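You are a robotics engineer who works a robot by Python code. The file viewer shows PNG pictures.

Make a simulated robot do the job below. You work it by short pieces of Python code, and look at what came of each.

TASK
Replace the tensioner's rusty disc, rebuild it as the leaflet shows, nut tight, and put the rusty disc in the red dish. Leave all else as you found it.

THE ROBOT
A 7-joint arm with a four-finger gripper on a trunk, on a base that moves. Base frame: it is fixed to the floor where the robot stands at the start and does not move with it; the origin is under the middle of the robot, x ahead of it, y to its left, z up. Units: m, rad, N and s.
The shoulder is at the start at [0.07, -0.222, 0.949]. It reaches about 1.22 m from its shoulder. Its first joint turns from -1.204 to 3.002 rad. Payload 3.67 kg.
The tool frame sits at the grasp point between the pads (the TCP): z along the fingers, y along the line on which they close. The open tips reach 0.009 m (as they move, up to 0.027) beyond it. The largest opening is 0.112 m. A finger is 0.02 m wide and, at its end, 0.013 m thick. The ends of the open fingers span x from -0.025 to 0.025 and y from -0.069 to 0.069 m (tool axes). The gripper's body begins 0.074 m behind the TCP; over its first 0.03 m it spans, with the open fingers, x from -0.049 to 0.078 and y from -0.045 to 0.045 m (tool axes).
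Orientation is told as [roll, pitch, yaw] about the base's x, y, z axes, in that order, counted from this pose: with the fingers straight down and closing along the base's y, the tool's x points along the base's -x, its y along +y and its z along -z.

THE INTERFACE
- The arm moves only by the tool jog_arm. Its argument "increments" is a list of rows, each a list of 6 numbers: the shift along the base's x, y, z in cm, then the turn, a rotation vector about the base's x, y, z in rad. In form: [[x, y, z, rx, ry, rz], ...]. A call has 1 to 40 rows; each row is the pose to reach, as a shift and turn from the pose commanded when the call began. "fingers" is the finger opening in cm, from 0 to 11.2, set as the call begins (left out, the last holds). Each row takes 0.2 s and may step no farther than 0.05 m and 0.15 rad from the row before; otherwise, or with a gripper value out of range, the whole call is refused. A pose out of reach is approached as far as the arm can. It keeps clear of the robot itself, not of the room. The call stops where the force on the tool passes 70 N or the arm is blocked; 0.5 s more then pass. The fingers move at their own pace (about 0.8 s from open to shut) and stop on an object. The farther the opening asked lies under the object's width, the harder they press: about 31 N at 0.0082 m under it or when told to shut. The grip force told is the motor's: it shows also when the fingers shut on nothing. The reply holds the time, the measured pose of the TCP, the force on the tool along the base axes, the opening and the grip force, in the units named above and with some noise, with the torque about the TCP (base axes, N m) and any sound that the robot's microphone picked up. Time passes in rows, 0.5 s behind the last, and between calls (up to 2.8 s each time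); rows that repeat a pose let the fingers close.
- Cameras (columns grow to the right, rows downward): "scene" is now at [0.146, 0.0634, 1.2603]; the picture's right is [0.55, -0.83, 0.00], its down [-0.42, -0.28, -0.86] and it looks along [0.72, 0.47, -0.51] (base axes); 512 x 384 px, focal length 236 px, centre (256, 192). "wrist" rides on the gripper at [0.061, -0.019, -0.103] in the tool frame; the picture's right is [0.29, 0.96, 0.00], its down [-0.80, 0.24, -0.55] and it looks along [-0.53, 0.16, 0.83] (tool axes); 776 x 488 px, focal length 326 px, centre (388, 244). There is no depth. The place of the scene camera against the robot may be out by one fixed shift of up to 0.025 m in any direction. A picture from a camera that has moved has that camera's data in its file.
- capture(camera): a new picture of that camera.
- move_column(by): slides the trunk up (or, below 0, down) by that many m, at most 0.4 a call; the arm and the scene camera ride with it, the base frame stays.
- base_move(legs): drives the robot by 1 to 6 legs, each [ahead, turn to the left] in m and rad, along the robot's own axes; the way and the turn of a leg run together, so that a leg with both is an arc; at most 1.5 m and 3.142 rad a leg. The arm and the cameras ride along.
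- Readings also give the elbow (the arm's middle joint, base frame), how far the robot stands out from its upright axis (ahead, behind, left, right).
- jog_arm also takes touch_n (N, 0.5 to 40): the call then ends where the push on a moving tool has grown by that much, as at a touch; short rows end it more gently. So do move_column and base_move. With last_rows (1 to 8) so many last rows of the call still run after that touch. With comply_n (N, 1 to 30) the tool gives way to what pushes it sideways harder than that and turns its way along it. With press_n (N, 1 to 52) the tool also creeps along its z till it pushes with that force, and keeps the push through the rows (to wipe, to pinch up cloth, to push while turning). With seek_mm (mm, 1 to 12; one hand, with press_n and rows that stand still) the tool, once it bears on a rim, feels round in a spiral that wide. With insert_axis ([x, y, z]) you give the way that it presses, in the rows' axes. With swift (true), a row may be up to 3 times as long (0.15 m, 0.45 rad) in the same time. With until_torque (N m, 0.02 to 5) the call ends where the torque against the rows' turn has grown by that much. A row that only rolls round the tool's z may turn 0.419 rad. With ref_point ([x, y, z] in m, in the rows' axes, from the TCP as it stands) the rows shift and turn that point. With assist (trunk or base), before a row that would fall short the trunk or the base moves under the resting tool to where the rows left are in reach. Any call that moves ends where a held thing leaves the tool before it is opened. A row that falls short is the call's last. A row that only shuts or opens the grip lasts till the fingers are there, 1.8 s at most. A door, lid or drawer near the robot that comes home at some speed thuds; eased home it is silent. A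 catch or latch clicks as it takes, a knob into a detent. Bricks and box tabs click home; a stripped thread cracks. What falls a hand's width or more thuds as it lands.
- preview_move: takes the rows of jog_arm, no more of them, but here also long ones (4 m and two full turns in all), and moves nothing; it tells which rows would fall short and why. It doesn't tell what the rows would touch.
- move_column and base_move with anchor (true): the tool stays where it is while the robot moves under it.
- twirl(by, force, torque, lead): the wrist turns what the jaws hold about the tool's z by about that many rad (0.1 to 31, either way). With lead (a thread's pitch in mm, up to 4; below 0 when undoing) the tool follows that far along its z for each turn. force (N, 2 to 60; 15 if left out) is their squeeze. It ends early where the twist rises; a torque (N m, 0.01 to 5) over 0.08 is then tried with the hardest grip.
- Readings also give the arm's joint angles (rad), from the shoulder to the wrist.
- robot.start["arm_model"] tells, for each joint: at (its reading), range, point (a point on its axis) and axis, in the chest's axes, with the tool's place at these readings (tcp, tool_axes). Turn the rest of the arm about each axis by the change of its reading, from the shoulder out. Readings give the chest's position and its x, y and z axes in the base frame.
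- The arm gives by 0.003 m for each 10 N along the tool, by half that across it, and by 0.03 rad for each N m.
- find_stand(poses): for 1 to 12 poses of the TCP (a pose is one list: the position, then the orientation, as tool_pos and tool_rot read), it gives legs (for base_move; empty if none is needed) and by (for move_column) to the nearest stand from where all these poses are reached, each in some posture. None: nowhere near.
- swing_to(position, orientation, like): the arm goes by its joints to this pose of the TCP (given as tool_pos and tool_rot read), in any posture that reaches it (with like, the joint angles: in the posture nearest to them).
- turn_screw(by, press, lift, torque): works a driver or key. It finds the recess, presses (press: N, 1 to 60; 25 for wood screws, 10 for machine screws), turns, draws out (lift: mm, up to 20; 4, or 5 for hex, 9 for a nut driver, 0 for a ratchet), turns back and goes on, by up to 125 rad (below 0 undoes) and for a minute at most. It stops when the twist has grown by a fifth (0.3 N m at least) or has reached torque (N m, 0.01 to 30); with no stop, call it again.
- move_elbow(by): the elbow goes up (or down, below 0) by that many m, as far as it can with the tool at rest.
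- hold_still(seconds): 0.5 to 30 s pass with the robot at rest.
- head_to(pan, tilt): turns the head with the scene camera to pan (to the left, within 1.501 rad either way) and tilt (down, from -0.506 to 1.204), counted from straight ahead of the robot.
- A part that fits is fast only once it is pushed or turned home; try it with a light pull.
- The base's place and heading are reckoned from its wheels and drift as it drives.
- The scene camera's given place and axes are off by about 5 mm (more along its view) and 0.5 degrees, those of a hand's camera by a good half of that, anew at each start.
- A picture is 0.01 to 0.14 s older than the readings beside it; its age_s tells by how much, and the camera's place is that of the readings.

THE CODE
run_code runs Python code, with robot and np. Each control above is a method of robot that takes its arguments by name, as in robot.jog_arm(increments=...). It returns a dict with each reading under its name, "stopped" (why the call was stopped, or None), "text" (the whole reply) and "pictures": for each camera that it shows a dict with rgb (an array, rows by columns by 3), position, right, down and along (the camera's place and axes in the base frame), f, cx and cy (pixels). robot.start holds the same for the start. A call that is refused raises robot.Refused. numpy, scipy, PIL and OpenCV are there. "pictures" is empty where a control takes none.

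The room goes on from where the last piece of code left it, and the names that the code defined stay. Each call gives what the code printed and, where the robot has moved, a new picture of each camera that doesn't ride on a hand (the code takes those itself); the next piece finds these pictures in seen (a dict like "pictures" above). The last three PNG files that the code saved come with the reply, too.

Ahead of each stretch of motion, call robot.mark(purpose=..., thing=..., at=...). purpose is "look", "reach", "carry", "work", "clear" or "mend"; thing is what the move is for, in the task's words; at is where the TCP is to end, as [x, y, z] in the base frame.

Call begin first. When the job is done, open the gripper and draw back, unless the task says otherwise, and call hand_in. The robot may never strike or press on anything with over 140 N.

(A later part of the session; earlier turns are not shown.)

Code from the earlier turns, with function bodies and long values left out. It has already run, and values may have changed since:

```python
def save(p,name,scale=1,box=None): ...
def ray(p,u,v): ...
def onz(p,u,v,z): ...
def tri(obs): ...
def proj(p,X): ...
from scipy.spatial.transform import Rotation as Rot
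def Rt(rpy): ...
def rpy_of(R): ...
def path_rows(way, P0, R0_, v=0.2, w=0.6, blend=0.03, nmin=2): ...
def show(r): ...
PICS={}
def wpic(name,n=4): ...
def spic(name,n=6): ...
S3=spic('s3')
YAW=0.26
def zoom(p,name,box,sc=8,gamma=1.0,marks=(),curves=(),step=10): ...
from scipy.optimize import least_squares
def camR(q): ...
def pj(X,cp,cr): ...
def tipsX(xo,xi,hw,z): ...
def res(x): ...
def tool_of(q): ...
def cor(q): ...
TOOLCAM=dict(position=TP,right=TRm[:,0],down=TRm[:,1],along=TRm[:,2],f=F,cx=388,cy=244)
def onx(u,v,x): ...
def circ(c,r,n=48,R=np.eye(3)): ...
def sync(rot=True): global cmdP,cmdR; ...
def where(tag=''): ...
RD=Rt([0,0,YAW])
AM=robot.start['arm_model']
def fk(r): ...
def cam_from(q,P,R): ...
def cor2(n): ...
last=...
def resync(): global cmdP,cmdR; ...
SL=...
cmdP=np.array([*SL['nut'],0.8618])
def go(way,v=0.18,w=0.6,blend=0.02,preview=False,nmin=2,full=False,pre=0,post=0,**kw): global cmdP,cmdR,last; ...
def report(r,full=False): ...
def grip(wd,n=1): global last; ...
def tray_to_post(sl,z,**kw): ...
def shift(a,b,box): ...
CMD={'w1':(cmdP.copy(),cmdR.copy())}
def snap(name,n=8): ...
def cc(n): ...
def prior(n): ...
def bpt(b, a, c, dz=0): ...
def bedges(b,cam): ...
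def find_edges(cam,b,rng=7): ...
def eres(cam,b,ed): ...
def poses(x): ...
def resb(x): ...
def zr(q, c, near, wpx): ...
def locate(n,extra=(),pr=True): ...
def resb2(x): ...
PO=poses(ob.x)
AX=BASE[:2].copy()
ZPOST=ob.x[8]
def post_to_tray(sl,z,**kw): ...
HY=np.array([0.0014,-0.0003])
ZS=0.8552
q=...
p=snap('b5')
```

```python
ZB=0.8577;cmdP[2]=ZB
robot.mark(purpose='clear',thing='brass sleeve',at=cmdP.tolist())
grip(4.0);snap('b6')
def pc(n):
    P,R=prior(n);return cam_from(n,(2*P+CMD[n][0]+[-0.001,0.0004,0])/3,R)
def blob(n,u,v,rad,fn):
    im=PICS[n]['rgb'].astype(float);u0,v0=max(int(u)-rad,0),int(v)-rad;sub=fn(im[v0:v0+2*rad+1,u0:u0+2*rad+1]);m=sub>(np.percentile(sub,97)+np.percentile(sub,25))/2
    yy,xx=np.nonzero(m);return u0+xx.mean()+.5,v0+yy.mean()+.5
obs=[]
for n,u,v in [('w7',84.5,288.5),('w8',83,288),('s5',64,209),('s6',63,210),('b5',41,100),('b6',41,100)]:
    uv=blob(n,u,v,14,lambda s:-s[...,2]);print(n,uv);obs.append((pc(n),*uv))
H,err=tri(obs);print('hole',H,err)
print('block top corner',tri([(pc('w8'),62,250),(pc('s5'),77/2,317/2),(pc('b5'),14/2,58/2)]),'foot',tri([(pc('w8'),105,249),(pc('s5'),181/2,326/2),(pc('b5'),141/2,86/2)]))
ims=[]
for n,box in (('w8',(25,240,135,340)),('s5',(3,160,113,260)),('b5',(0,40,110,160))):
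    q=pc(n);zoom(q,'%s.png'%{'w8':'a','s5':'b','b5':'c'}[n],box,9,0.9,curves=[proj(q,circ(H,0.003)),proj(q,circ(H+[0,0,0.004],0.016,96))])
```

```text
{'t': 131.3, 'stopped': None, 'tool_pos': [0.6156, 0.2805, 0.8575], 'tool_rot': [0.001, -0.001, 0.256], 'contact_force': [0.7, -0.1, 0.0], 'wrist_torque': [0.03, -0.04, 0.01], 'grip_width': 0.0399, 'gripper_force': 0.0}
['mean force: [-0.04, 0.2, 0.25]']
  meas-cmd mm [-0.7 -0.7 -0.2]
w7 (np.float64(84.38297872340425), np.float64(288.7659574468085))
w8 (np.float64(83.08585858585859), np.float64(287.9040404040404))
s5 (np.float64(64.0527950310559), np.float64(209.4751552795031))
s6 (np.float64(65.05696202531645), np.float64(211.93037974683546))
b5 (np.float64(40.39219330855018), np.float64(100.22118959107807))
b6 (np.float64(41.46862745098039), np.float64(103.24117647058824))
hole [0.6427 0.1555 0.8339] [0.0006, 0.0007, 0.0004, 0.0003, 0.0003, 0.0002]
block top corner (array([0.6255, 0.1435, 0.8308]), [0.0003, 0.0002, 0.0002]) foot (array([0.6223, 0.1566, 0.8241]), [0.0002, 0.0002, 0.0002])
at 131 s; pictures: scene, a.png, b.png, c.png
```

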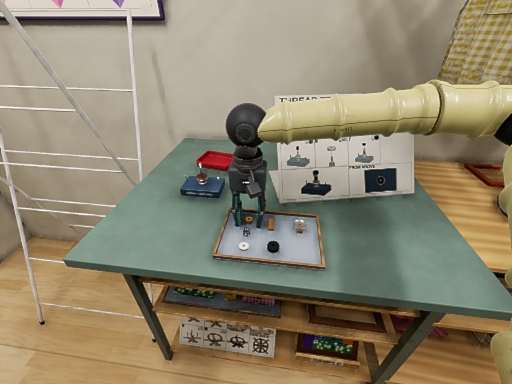

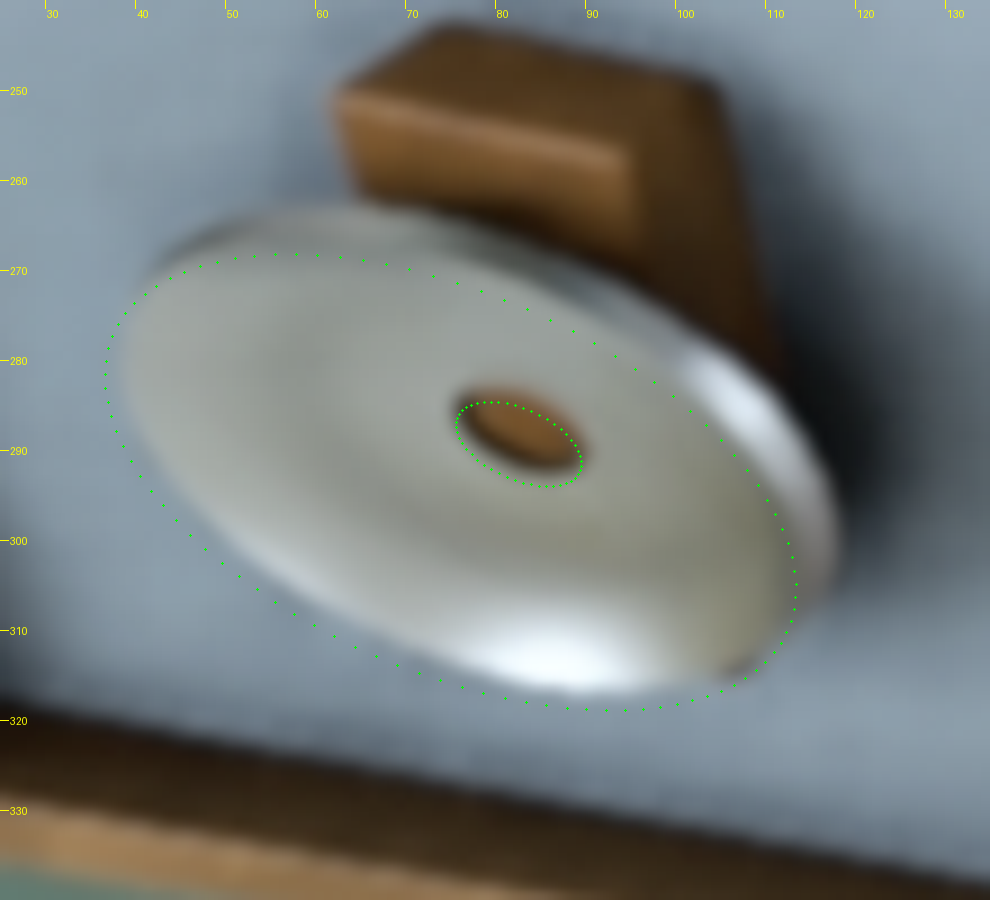

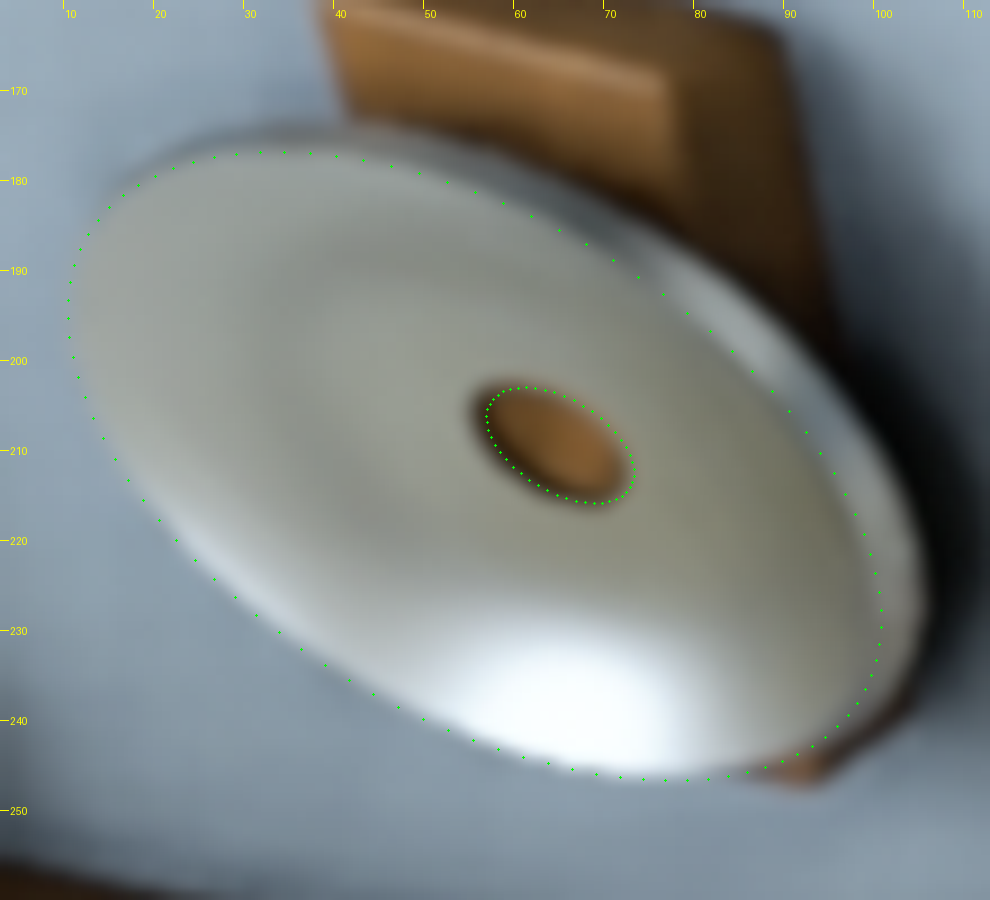

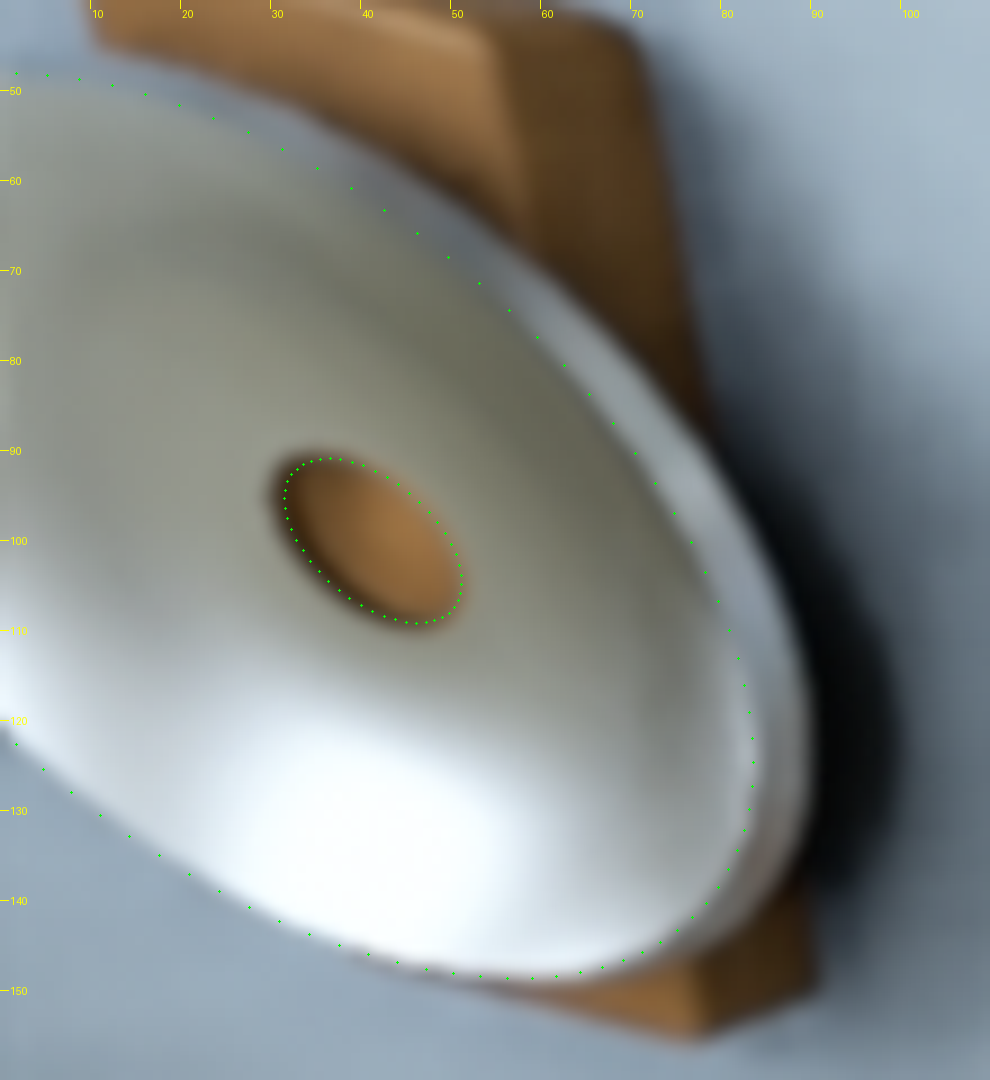

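```python
robot.mark(purpose='reach',thing='rusty disc',at=[*AX,0.8953])
HY=np.array([0.0009,-0.0006])
r=go([([*SL['sleeve'],0.895],RD),([*(0.6*SL['sleeve']+0.4*AX),0.96],RD),([*(AX+HY),0.968],RD),([*(AX+HY),0.92],RD)])
snap('d1');q=locate('d1')
zoom(q,'b.png',(320,130,460,270),7,0.7,curves=[proj(q,circ([*AX,z],r)) for z,r in [(ZPOST,0.0025),(0.8728,0.016),(0.863,0.016)]])
r=go([([*(AX+HY),0.8952],RD)],v=0.04)
snap('d2');q=locate('d2')
zoom(q,'a.png',(320,140,470,290),7,0.7,curves=[proj(q,circ([*AX,z],r)) for z,r in [(ZPOST,0.0025),(0.8728,0.016),(0.863,0.016)]])
```

```text
{'t': 134.0, 'stopped': None, 'tool_pos': [0.7072, 0.4734, 0.9221], 'tool_rot': [-0.001, -0.001, 0.256], 'contact_force': [0.3, -0.2, 0.2], 'wrist_torque': [0.01, -0.02, -0.01], 'grip_width': 0.0399, 'gripper_force': 0.1}
  meas-cmd mm [-1.5  1.2  2.1]
d1 vis [0.7075 0.4723 0.922 ] [-0.0001 -0.0012  0.2581] vis-cmd mm [-1.3  0.1  2. ] {'near': 70, 'far': 23, 'right': 29, 'left': 17}
{'t': 135.7, 'stopped': None, 'tool_pos': [0.7064, 0.4716, 0.8961], 'tool_rot': [-0.001, -0.001, 0.256], 'contact_force': [0.3, 0.7, -0.9], 'wrist_torque': [0.01, -0.03, 0.02], 'grip_width': 0.0399, 'gripper_force': 0.1}
  meas-cmd mm [-2.3 -0.6  0.9]
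d2 vis [0.7071 0.4723 0.8974] [-0.0009 -0.0021  0.2593] vis-cmd mm [-1.6  0.1  2.2] {'near': 79, 'far': 10, 'right': 32, 'left': 20}
at 136 s; pictures: scene, b.png, a.png
```

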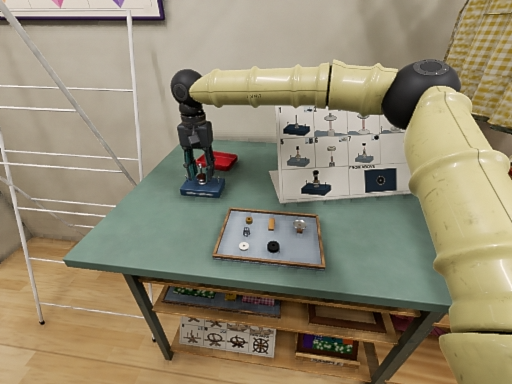

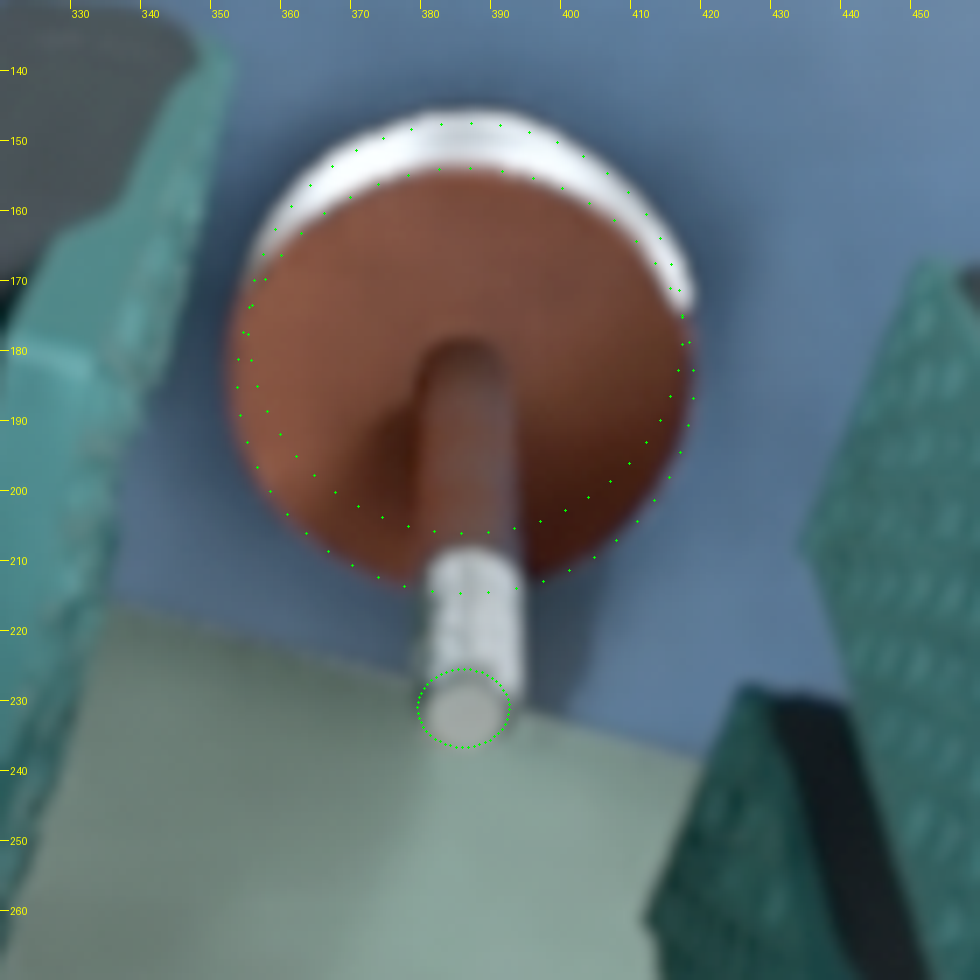

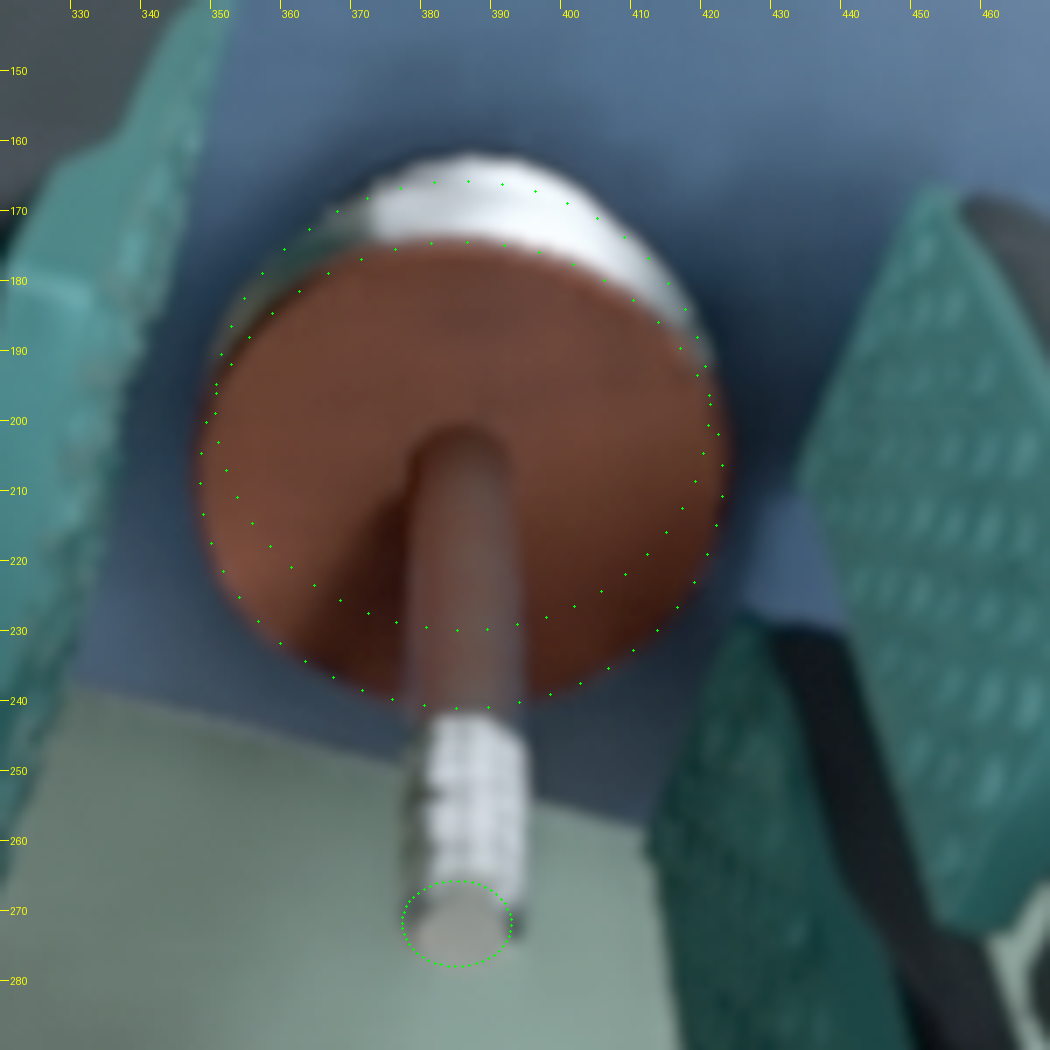

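```python
r=go([(cmdP+[0.0005,0.0004,-0.002],RD)],v=0.02,nmin=1)
grip(2.45,3)
snap('d3');q=locate('d3')
zoom(q,'b.png',(320,140,470,290),7,0.7,curves=[proj(q,circ([*AX,z],r)) for z,r in [(ZPOST,0.0025),(0.8725,0.016)]])
if last['gripper_force']>8:
    robot.mark(purpose='carry',thing='rusty disc',at=[0.89,0.52,0.855])
    UP=AX+[0.0005,-0.0004]
    r=go([([*UP,0.905],RD),([*UP,0.952],RD)],v=0.04)
    snap('d4');q=locate('d4')
    zoom(q,'a.png',(320,120,460,260),8,0.7,curves=[proj(q,circ([*AX,z],r)) for z,r in [(ZPOST,0.0025),(0.863,0.016)]])
q=cam_from('t6',*PO['t6'])
for uv in [(105,348),(395,280),(310,625)]: print(onz(q,uv[0]/2,uv[1]/2,0.842))
q=cam_from('t1',*PO['t1'])
for uv in [(625,350),(838,442),(752,545)]: print(onz(q,uv[0]/2,uv[1]/2,0.842))
```

```text
{'t': 136.4, 'stopped': None, 'tool_pos': [0.7082, 0.4725, 0.8937], 'tool_rot': [-0.001, -0.001, 0.256], 'contact_force': [0.1, -0.1, 0.2], 'wrist_torque': [0.01, -0.02, 0.0], 'grip_width': 0.0399, 'gripper_force': 0.1}
  meas-cmd mm [-1.  -0.1  0.5]
{'t': 137.4, 'stopped': None, 'tool_pos': [0.7086, 0.4724, 0.8933], 'tool_rot': [-0.001, 0.001, 0.256], 'contact_force': [0.5, 0.1, 0.1], 'wrist_torque': [0.0, 0.0, 0.01], 'grip_width': 0.03, 'gripper_force': 14.7}
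['mean force: [-0.15, -0.3, 0.06]']
  meas-cmd mm [-0.6 -0.2  0.1]
d3 vis [0.7085 0.4729 0.8946] [-0.0008 -0.0003  0.2586] vis-cmd mm [-0.8  0.3  1.4] {'near': 81, 'far': 9, 'right': 43, 'left': 26}
{'t': 139.7, 'stopped': None, 'tool_pos': [0.7075, 0.4731, 0.9528], 'tool_rot': [0.001, -0.001, 0.256], 'contact_force': [-0.2, -0.4, -0.2], 'wrist_torque': [0.0, -0.03, -0.01], 'grip_width': 0.03, 'gripper_force': 14.6}
  meas-cmd mm [-0.8  0.7  0.8]
d4 vis [0.707  0.473  0.9528] [ 0.001  -0.0008  0.2575] vis-cmd mm [-1.4  0.6  0.8] {'near': 61, 'right': 31, 'left': 19}
[0.9312 0.4585 0.842 ]
[0.8255 0.4503 0.842 ]
[0.9288 0.5865 0.842 ]
[0.8205 0.4514 0.842 ]
[0.8149 0.5697 0.842 ]
[0.9355 0.583  0.842 ]
at 140 s; pictures: scene, b.png, a.png
```

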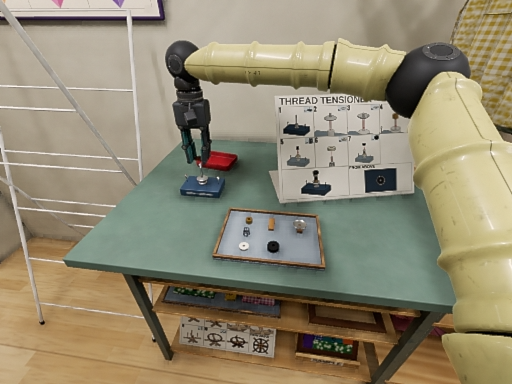

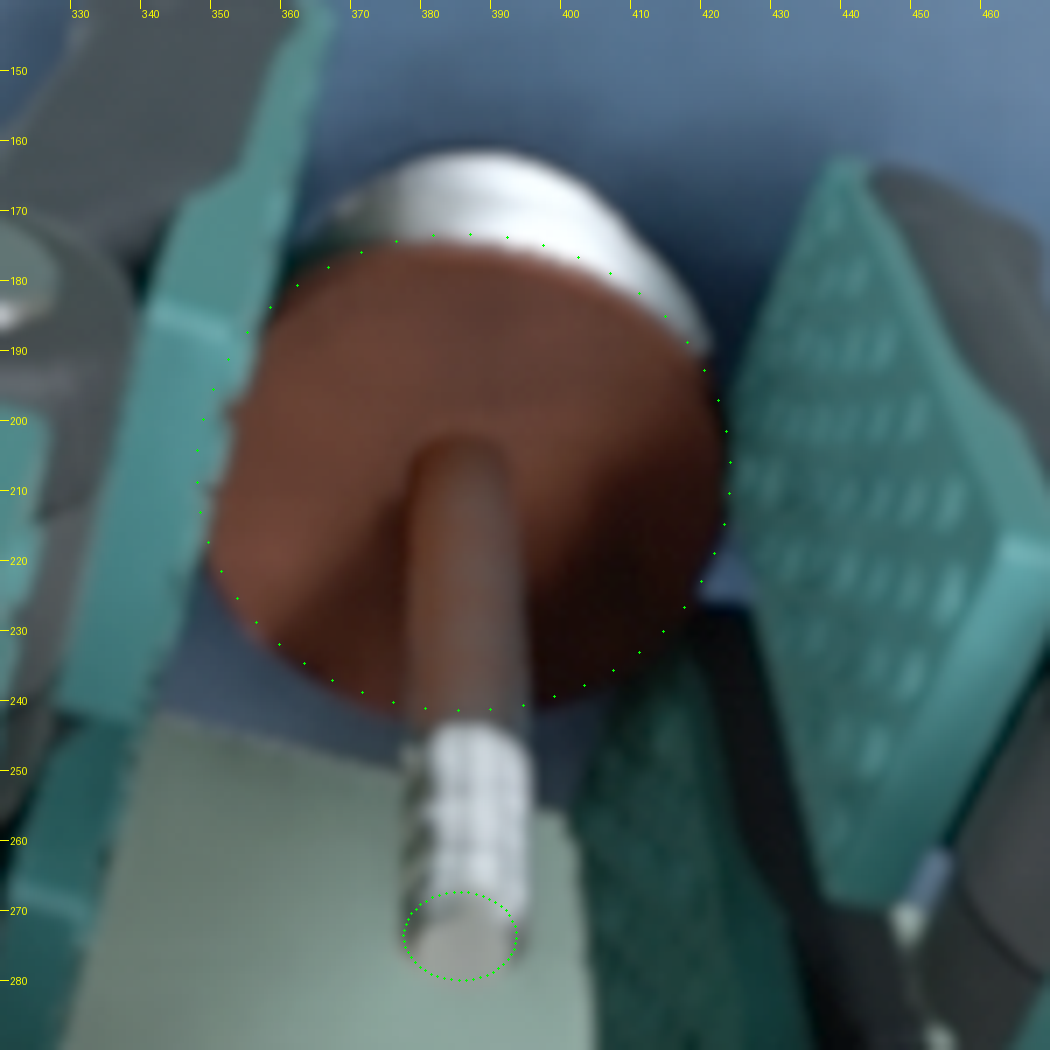

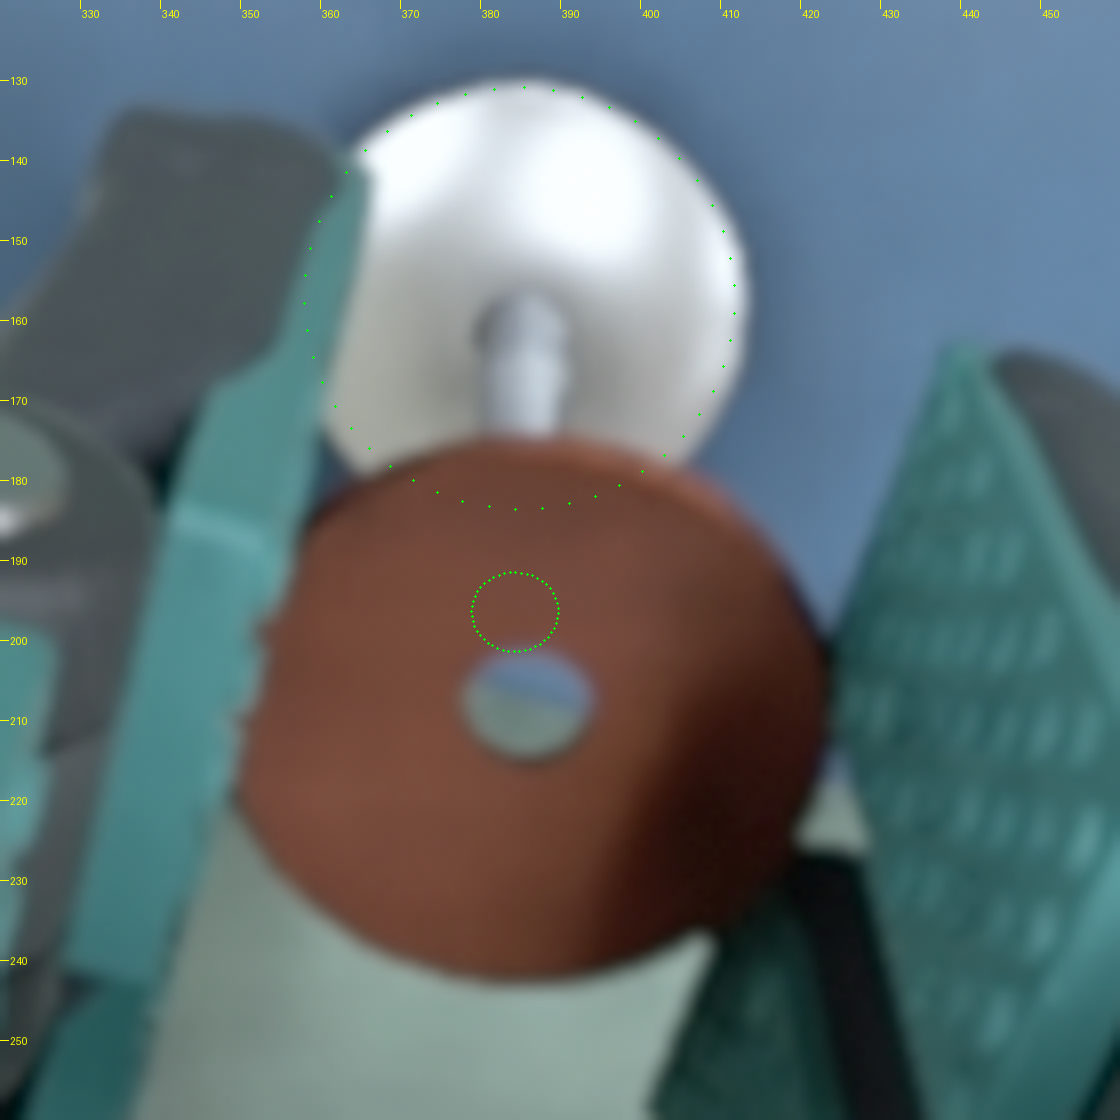

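```python
print(last['elbow'],last['joint angles'],last['chest position'])
BL2=onz(pc('b5'),414/2,613/2,0.823);B2=onz(pc('b5'),0,598/2,0.823);print('BL',BL2,B2)
e2=(B2-BL2)/np.linalg.norm(B2-BL2);print(e2)
print('back foot',onz(cam_from('w1',*PO['w1']),246/2,470/2,0.823))
Sx=dict(S3);Sx['position']=S3['position']+(BL2-onz(S3,197+750/9,183+183/9,0.835));print(Sx['position']-S3['position'])
o_,d=ray(Sx,276,96.5);t=((BL2-o_)@e2)/(d@e2);TL2=o_+t*d;print('TL',TL2,np.linalg.norm(TL2-BL2))
def joints_pts(qj,r):
    pts=[np.array(p_) for p_ in AM['point']]+[np.array(AM['tcp'])];R=np.array(AM['tool_axes']).T
    for i in range(6,-1,-1):
        M=Rot.from_rotvec(np.array(AM['axis'][i])*(qj[i]-AM['at'][i])).as_matrix();c=np.array(AM['point'][i])
        for j in range(i+1,8): pts[j]=c+M@(pts[j]-c)
        R=M@R
    Ch=np.array(r['chest axes']).T
    return np.array(r['chest position'])+np.array(pts)@Ch.T,Ch@R
def ik(P,R,q0,r):
    def f(qj):
        pts,Rr=joints_pts(qj,r);return np.r_[(pts[-1]-P)*1000,Rot.from_matrix(Rr@R.T).as_rotvec()*300,(qj-q0)]
    return least_squares(f,q0).x
def segd(X,a,b):
    t=np.clip((X-a)@(b-a)/((b-a)@(b-a)),0,1);return np.linalg.norm(X-a-t*(b-a))
q0=np.array(last['joint angles'])
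for P,rp in [(cmdP,[0,0,YAW]),([0.87,0.52,0.852],[0,0,YAW]),([0.87,0.52,0.9],[0,0,YAW]),([0.865,0.525,0.855],[0,-0.15,YAW])]:
    qj=ik(np.array(P),Rt(rp),q0,last);pts,_=joints_pts(qj,last);print(qj,'elbow',pts[3],'fore',pts[4],'wrist',pts[5],'clear',segd(TL2,pts[4],pts[5]))
go([([0.78,0.49,0.955],RD),([0.865,0.522,0.91],RD),([0.865,0.522,0.85],RD)],preview=True)
```

```text
[0.7006, -0.0072, 1.1627] [2.039, 0.405, 1.326, 1.489, 2.0, 1.56, -1.773] [0.0531, 0.0294, 0.9486]
BL [0.7274 0.2299 0.823 ] [0.7819 0.1294 0.823 ]
[ 0.4766 -0.8791  0.    ]
back foot [0.8953 0.3224 0.823 ]
[-0.0116 -0.0043 -0.012 ]
TL [0.8439 0.293  1.091 ] 0.29900610365878566
[ 2.0379  0.4046  1.326   1.4842  1.9999  1.5627 -1.7815] elbow [ 0.6988 -0.0087  1.1621] fore [0.7244 0.1465 1.1762] wrist [0.7083 0.4724 1.1735] clear 0.15193812751276634
[ 1.8573  0.2837  1.2646  1.0305  1.9205  1.5273 -2.1095] elbow [0.7049 0.0679 1.0818] fore [0.7803 0.2065 1.0877] wrist [0.87   0.52   1.0735] clear 0.038180074956173274
[ 1.8977  0.2704  1.2815  0.9931  1.9408  1.5826 -2.1272] elbow [0.6972 0.0711 1.1026] fore [0.7746 0.2079 1.1177] wrist [0.87   0.52   1.1215] clear 0.049892023294611516
[ 1.899   0.3068  1.2274  1.1532  1.8182  1.4225 -2.0143] elbow [0.7048 0.0532 1.1   ] fore [0.7686 0.1977 1.101 ] wrist [0.833  0.5165 1.074 ] clear 0.05496354112523033
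9 every row is in reach
at 140 s; pictures: scene
```

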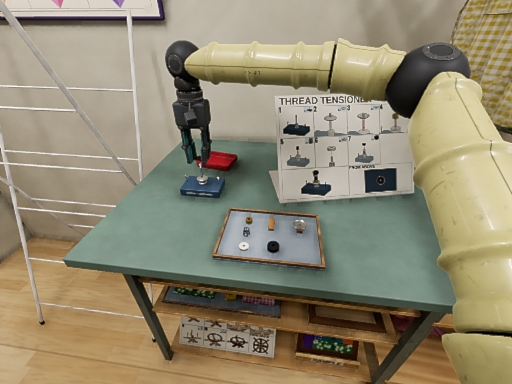

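```python
def ik2(P,R,q0,r,ez):
    def f(qj):
        pts,Rr=joints_pts(qj,r);return np.r_[(pts[-1]-P)*1000,Rot.from_matrix(Rr@R.T).as_rotvec()*300,(pts[3][2]-ez)*1000,0.1*(qj-q0)]
    return least_squares(f,q0).x
DP=np.array([0.866,0.524])
for dz in (0.08,0.12,0.15,0.18):
    qa=ik2(cmdP,RD,q0,last,1.162+dz);print(dz,qa,joints_pts(qa,last)[0][3])
    for P in ([0.79,0.5,0.955],[*DP,0.92],[*DP,0.85]):
        qa=ik(np.array(P),RD,qa,last);pts,_=joints_pts(qa,last);print('   elbow',pts[3],'clear %.3f'%segd(TL2,pts[4],pts[5]),qa)
```

```text
0.08 [ 2.2321  0.3287  1.0254  1.4841  2.2276  1.3812 -1.8913] [ 0.6506 -0.0006  1.242 ]
   elbow [0.6586 0.0382 1.2114] clear 0.145 [ 2.1507  0.2737  1.0191  1.2313  2.2211  1.4519 -2.0474]
   elbow [0.6663 0.0865 1.1616] clear 0.093 [ 2.0345  0.2039  1.0049  0.9733  2.2029  1.484  -2.1975]
   elbow [0.6791 0.085  1.1351] clear 0.060 [ 1.9813  0.2193  0.9817  1.0316  2.1739  1.3948 -2.1702]
0.12 [ 2.3299  0.2607  0.8615  1.4841  2.3749  1.2883 -1.9769] [0.6151 0.0128 1.282 ]
   elbow [0.6312 0.0507 1.2444] clear 0.163 [ 2.2303  0.2169  0.8559  1.2312  2.3705  1.3744 -2.117 ]
   elbow [0.6472 0.0977 1.187 ] clear 0.111 [ 2.0957  0.1584  0.8438  0.9733  2.3561  1.4221 -2.251 ]
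   elbow [0.66   0.0985 1.1624] clear 0.077 [ 2.0448  0.1699  0.8216  1.0316  2.3297  1.3281 -2.2255]
0.15 [ 2.4053  0.1882  0.7239  1.484   2.5164  1.2169 -2.0668] [0.5799 0.0296 1.312 ]
   elbow [0.6042 0.0658 1.2695] clear 0.177 [ 2.292   0.1564  0.7159  1.2312  2.5105  1.3148 -2.1895]
   elbow [0.6282 0.1106 1.2065] clear 0.126 [ 2.1432  0.1102  0.7034  0.9732  2.4968  1.3744 -2.3068]
   elbow [0.6408 0.1135 1.1833] clear 0.093 [ 2.0938  0.1181  0.6828  1.0315  2.4738  1.2765 -2.2841]
0.18 [ 2.4868  0.0794  0.5542  1.484   2.7178  1.1437 -2.2036] [0.5302 0.0582 1.342 ]
   elbow [0.5656 0.091  1.2952] clear 0.193 [ 2.359   0.0644  0.5381  1.2311  2.7058  1.2524 -2.2995]
   elbow [0.6007 0.1315 1.2269] clear 0.144 [ 2.1948  0.0368  0.5213  0.9731  2.69    1.324  -2.3914]
   elbow [0.6129 0.1369 1.2049] clear 0.114 [ 2.1463  0.0403  0.5041  1.0315  2.6726  1.2219 -2.3741]
at 140 s; pictures: none, as the robot has not moved
```

```python
DP=np.array([0.869,0.526]);RDISH=Rt([0,-0.1,0.08])
robot.mark(purpose='carry',thing='rusty disc',at=[*DP,0.855])
r=robot.move_elbow(by=0.16);last=r;report(r);print(r['elbow'],r['joint angles'])
def clear_now():
    pts,_=joints_pts(np.array(last['joint angles']),last);print('elbow',pts[3],'clear %.3f'%segd(TL2,pts[4],pts[5]))
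    qa=ik(np.array([*DP,0.853]),RDISH,np.array(last['joint angles']),last);pts,_=joints_pts(qa,last);print('  at dish floor: %.3f'%segd(TL2,pts[4],pts[5]))
clear_now()
r=go([([0.8,0.503,0.96],RDISH),([*DP,0.93],RDISH)],v=0.15);clear_now()
p=snap('r1');save(p,'w.png',2)
```

```text
{'t': 141.5, 'stopped': None, 'tool_pos': [0.7074, 0.4724, 0.9518], 'tool_rot': [-0.001, 0.001, 0.256], 'contact_force': [-0.6, 0.3, 0.0], 'wrist_torque': [-0.02, 0.03, 0.01], 'grip_width': 0.03, 'gripper_force': 14.9}
  meas-cmd mm [-0.9  0.  -0.2]
[0.5709, 0.0333, 1.3174] [2.421, 0.175, 0.702, 1.489, 2.543, 1.204, -2.077]
elbow [0.5729 0.032  1.3174] clear 0.218
  at dish floor: 0.114
{'t': 143.7, 'stopped': None, 'tool_pos': [0.8685, 0.5266, 0.9297], 'tool_rot': [-0.004, -0.099, 0.08], 'contact_force': [-0.1, 0.1, 1.5], 'wrist_torque': [-0.03, -0.02, -0.03], 'grip_width': 0.03, 'gripper_force': 15.4}
  meas-cmd mm [-0.5  0.6 -0.3]
elbow [0.6163 0.1086 1.2257] clear 0.144
  at dish floor: 0.109
at 144 s; pictures: scene, w.png
```

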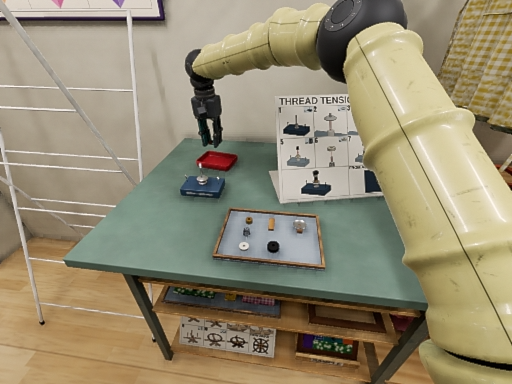

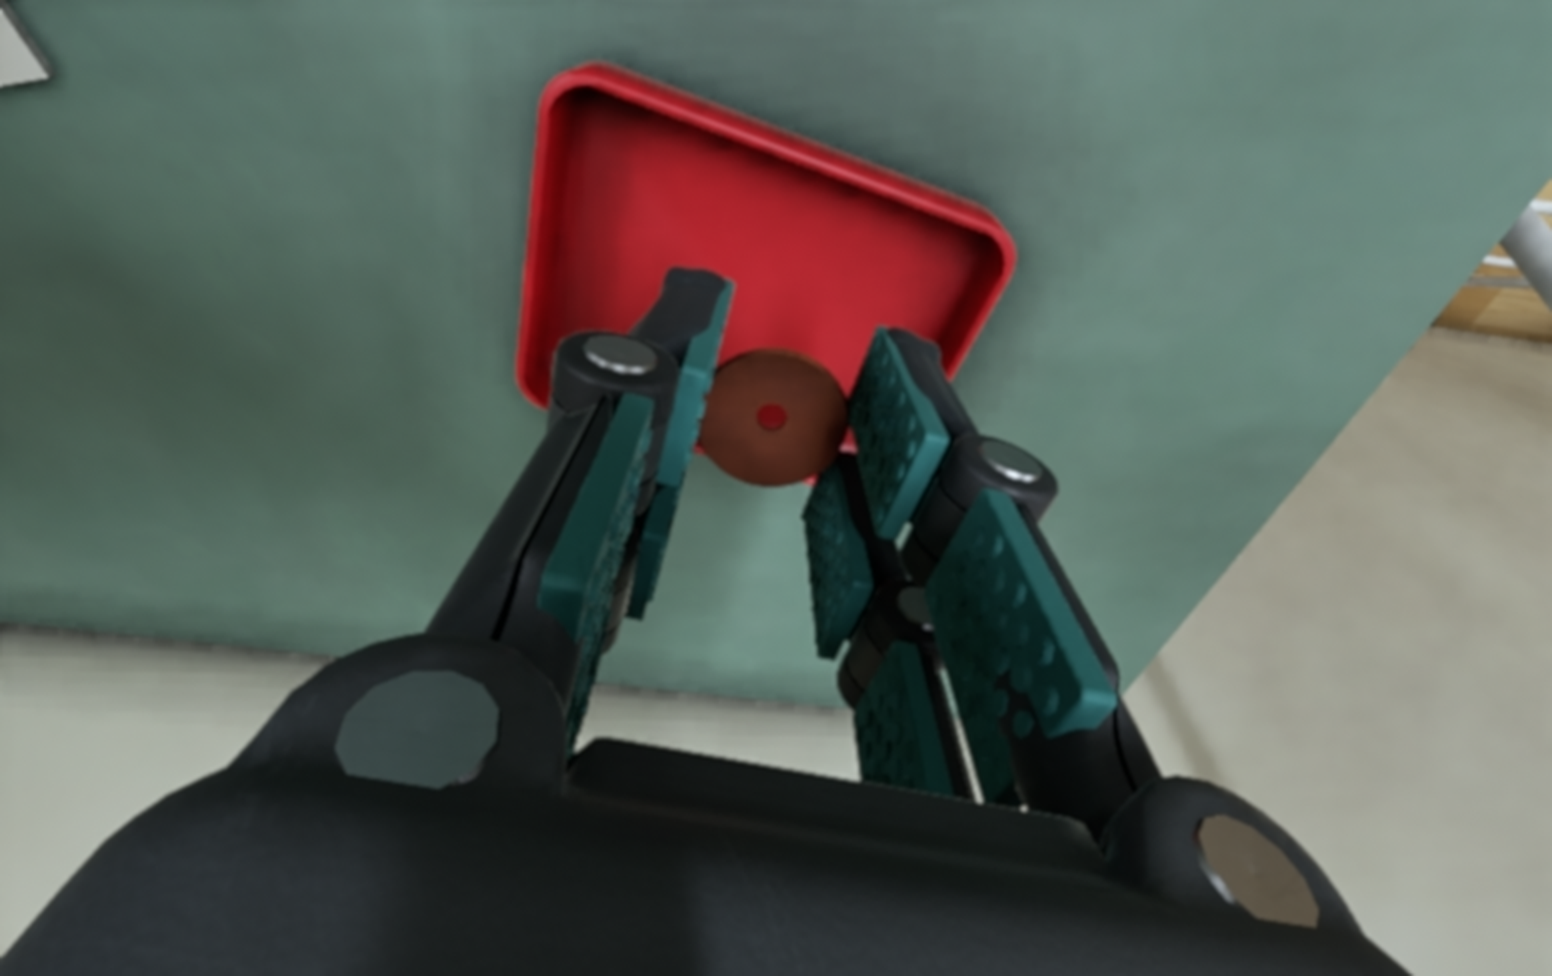

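```python
q=pc('r1')
for uv in [(780,150),(530,240),(985,320)]: print(onz(q,uv[0]/2,uv[1]/2,0.842))
DP=np.array([0.872,0.522]);RDISH=Rt([0,-0.06,0.08])
r=go([([*DP,0.866],RDISH)],v=0.08);clear_now()
r=go([([*DP,0.848],RDISH)],v=0.012,touch_n=2.5);clear_now()
p=snap('r2');save(p,'w.png',2)
```

```text
[0.8354 0.5127 0.842 ]
[0.8819 0.4565 0.842 ]
[0.8554 0.5851 0.842 ]
{'t': 145.6, 'stopped': None, 'tool_pos': [0.871, 0.5216, 0.8668], 'tool_rot': [-0.006, -0.067, 0.081], 'contact_force': [-0.4, 0.1, 0.8], 'wrist_torque': [0.0, 0.02, 0.01], 'grip_width': 0.03, 'gripper_force': 14.9}
  meas-cmd mm [-1.  -0.4  0.8]
elbow [0.6322 0.1108 1.2001] clear 0.107
  at dish floor: 0.099
{'t': 148.0, 'stopped': "stopped in row 10: the force on the tool changed by as much as was asked; the commanded pose now lies on the row's line, as far along as the tool got", 'tool_pos': [0.8724, 0.5231, 0.8534], 'tool_rot': [0.0, -0.062, 0.082], 'contact_force': [0.4, -0.7, 1.0], 'wrist_torque': [0.01, 0.05, 0.0], 'grip_width': 0.03, 'gripper_force': 15.4}
["stopped in row 10: the force on the tool changed by as much as was asked; the commanded pose now lies on the row's line, as far along as the tool got"]
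  meas-cmd mm [ 0.4  1.1 -0. ]
elbow [0.6365 0.1106 1.1936] clear 0.099
  at dish floor: 0.098
at 148 s; pictures: scene, w.png
```

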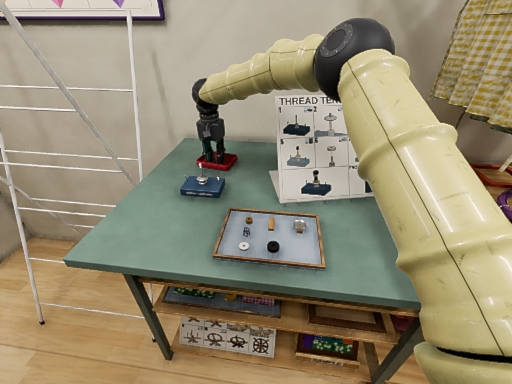

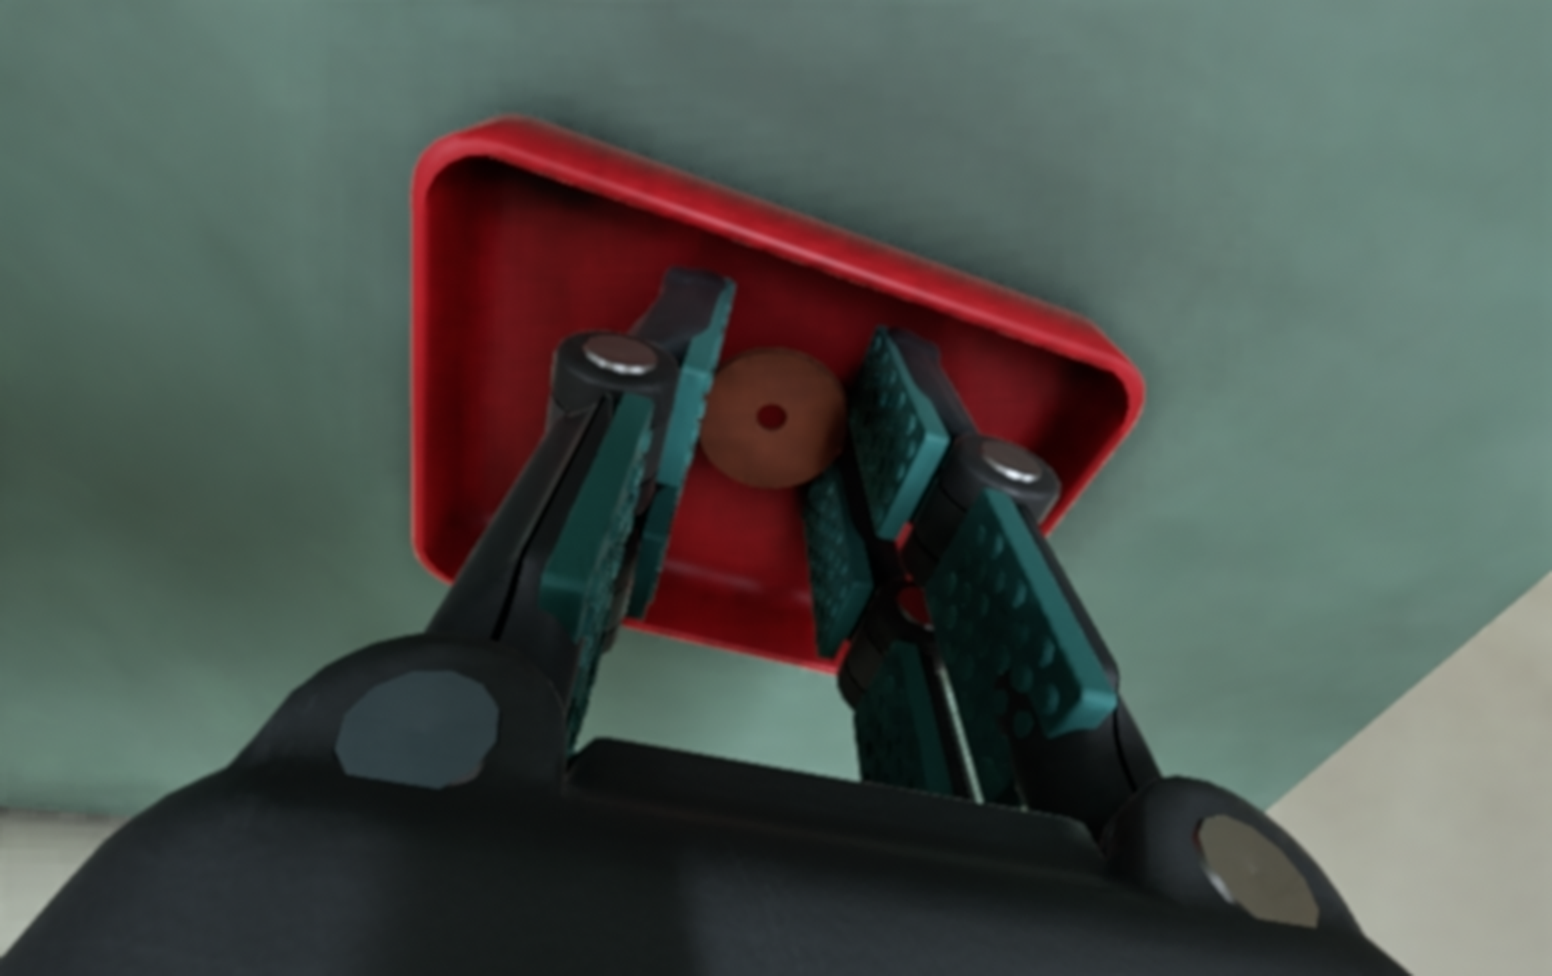

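```python
robot.mark(purpose='clear',thing='rusty disc',at=cmdP.tolist())
grip(4.2);snap('r3');save(PICS['r3'],'b.png',1)
ND=H[:2].copy()
robot.mark(purpose='reach',thing='new disc',at=[*ND,0.858])
way=[([*DP,0.93],RDISH),([0.70,0.43,0.985],RD),([0.64,0.28,0.95],RD),([*(ND+HY),0.915],RD),([*(ND+HY),0.885],RD)]
go(way,preview=True)
r=go(way,blend=0.04);print(r['elbow'])
snap('e1');q=pc('e1')
uv=blob('e1',*proj(q,H),14,lambda s:-s[...,2]);print(uv,onz(q,*uv,H[2]))
zoom(q,'a.png',(320,120,460,260),8,0.9,curves=[proj(q,circ(H,0.003)),proj(q,circ(H+[0,0,0.004],0.016,96))])
```

```text
{'t': 148.5, 'stopped': None, 'tool_pos': [0.8706, 0.5233, 0.8524], 'tool_rot': [-0.002, -0.06, 0.083], 'contact_force': [0.1, 0.6, 0.7], 'wrist_torque': [0.03, 0.01, -0.01], 'grip_width': 0.042, 'gripper_force': 0.5}
['mean force: [-0.16, 0.02, 0.33]']
  meas-cmd mm [-1.4  1.3 -1. ]
19 every row is in reach
{'t': 152.8, 'stopped': None, 'tool_pos': [0.6424, 0.156, 0.8832], 'tool_rot': [-0.001, -0.002, 0.26], 'contact_force': [0.4, 0.1, 0.9], 'wrist_torque': [-0.04, -0.01, -0.03], 'grip_width': 0.042, 'gripper_force': 0.0}
  meas-cmd mm [-1.2  1.1 -1.8]
[0.5793, -0.2755, 1.3062]
(np.float64(386.26521739130436), np.float64(184.7173913043478)) [0.6432 0.156  0.8339]
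at 153 s; pictures: scene, b.png, a.png
```

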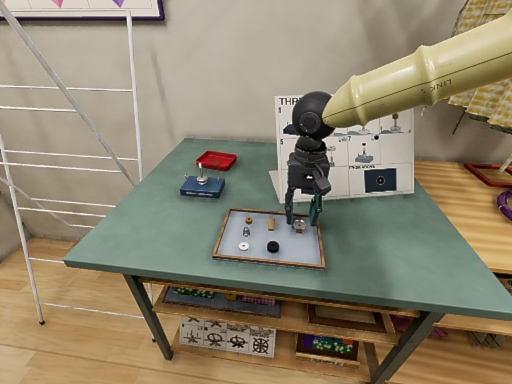

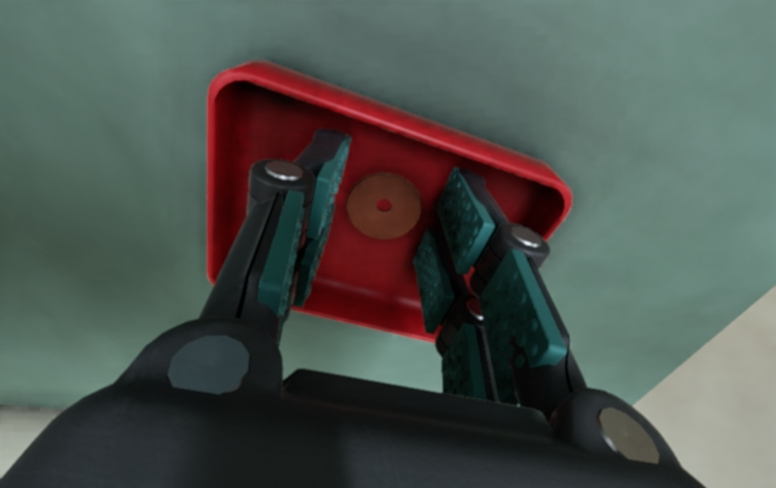

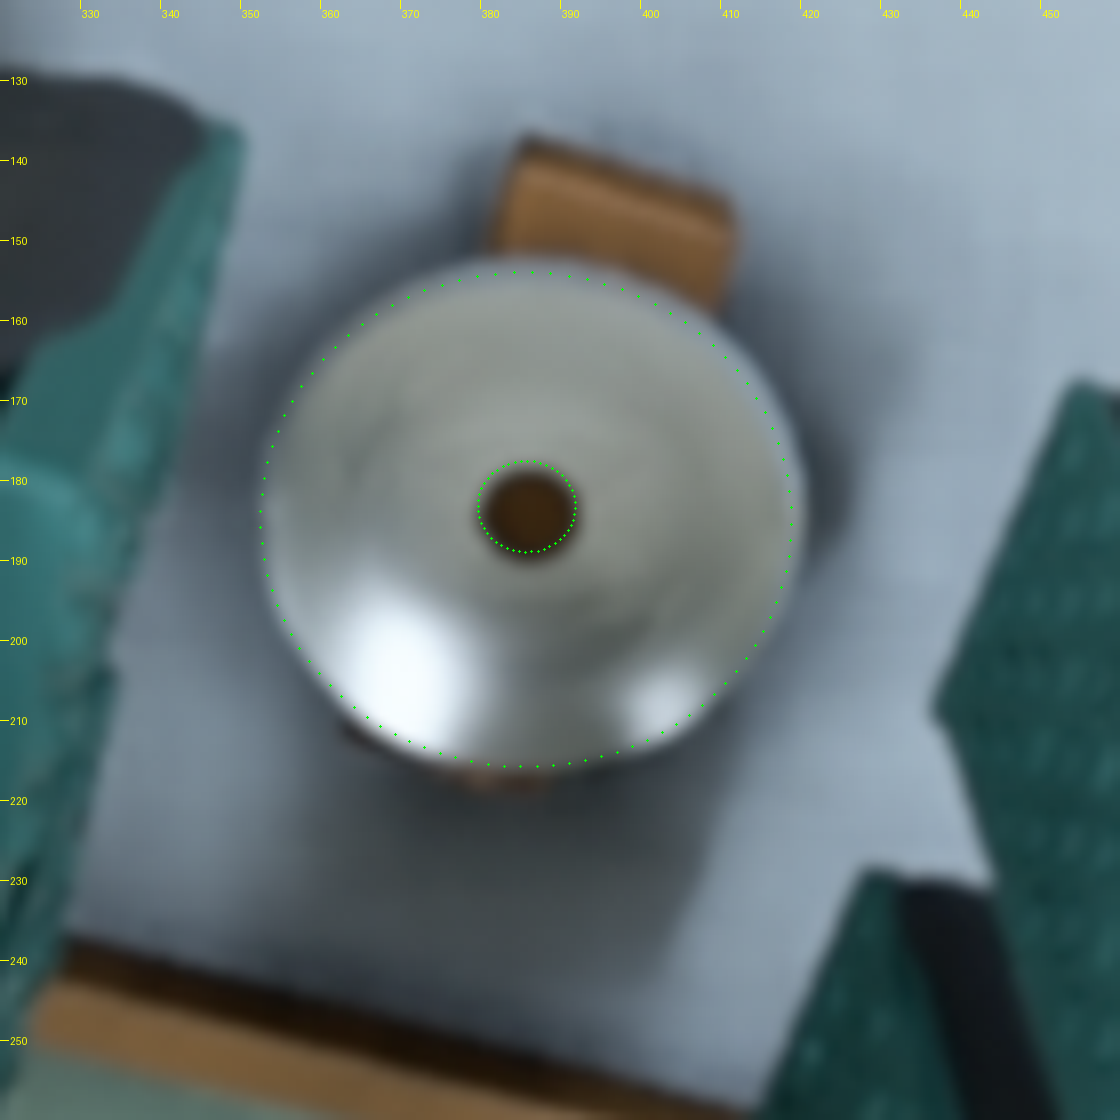

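```python
ND=np.array([0.643,0.1558])
r=go([([*(ND+[0.0006,-0.0005]),0.8598],RD)],v=0.04)
snap('e2');q=pc('e2')
uv=blob('e2',*proj(q,H),14,lambda s:-s[...,2]);off=onz(TOOLCAM,*uv,0.026);print(uv,off)
zoom(q,'b.png',(320,140,460,280),7,0.9,curves=[proj(TOOLCAM,circ([0,0,0.026],0.003)),proj(TOOLCAM,circ([0,0,0.022],0.016,96))])
if np.hypot(*off[:2])<0.0013:
    grip(2.35,3);snap('e3')
    print(blob('e3',386,207,14,lambda s:-s[...,2]))
    zoom(PICS['e3'],'a.png',(320,140,460,280),7,0.9,curves=[proj(TOOLCAM,circ([0,0,0.026],0.003)),proj(TOOLCAM,circ([0,0,0.022],0.016,96))])
```

```text
{'t': 154.2, 'stopped': None, 'tool_pos': [0.6429, 0.1555, 0.8574], 'tool_rot': [-0.001, -0.002, 0.26], 'contact_force': [-0.2, 0.3, 0.2], 'wrist_torque': [0.0, -0.03, 0.01], 'grip_width': 0.042, 'gripper_force': 0.1}
  meas-cmd mm [-0.7  0.2 -2.4]
(np.float64(385.82167832167835), np.float64(208.36013986013987)) [-0.0007  0.0002  0.026 ]
{'t': 155.4, 'stopped': None, 'tool_pos': [0.6432, 0.1559, 0.8579], 'tool_rot': [0.0, -0.002, 0.26], 'contact_force': [0.5, -1.2, 0.0], 'wrist_torque': [-0.03, 0.0, 0.02], 'grip_width': 0.0307, 'gripper_force': 17.8}
['mean force: [-0.03, -0.02, -0.28]']
  meas-cmd mm [-0.4  0.6 -1.9]
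(np.float64(385.8623188405797), np.float64(208.68115942028984))
at 155 s; pictures: scene, b.png, a.png
```

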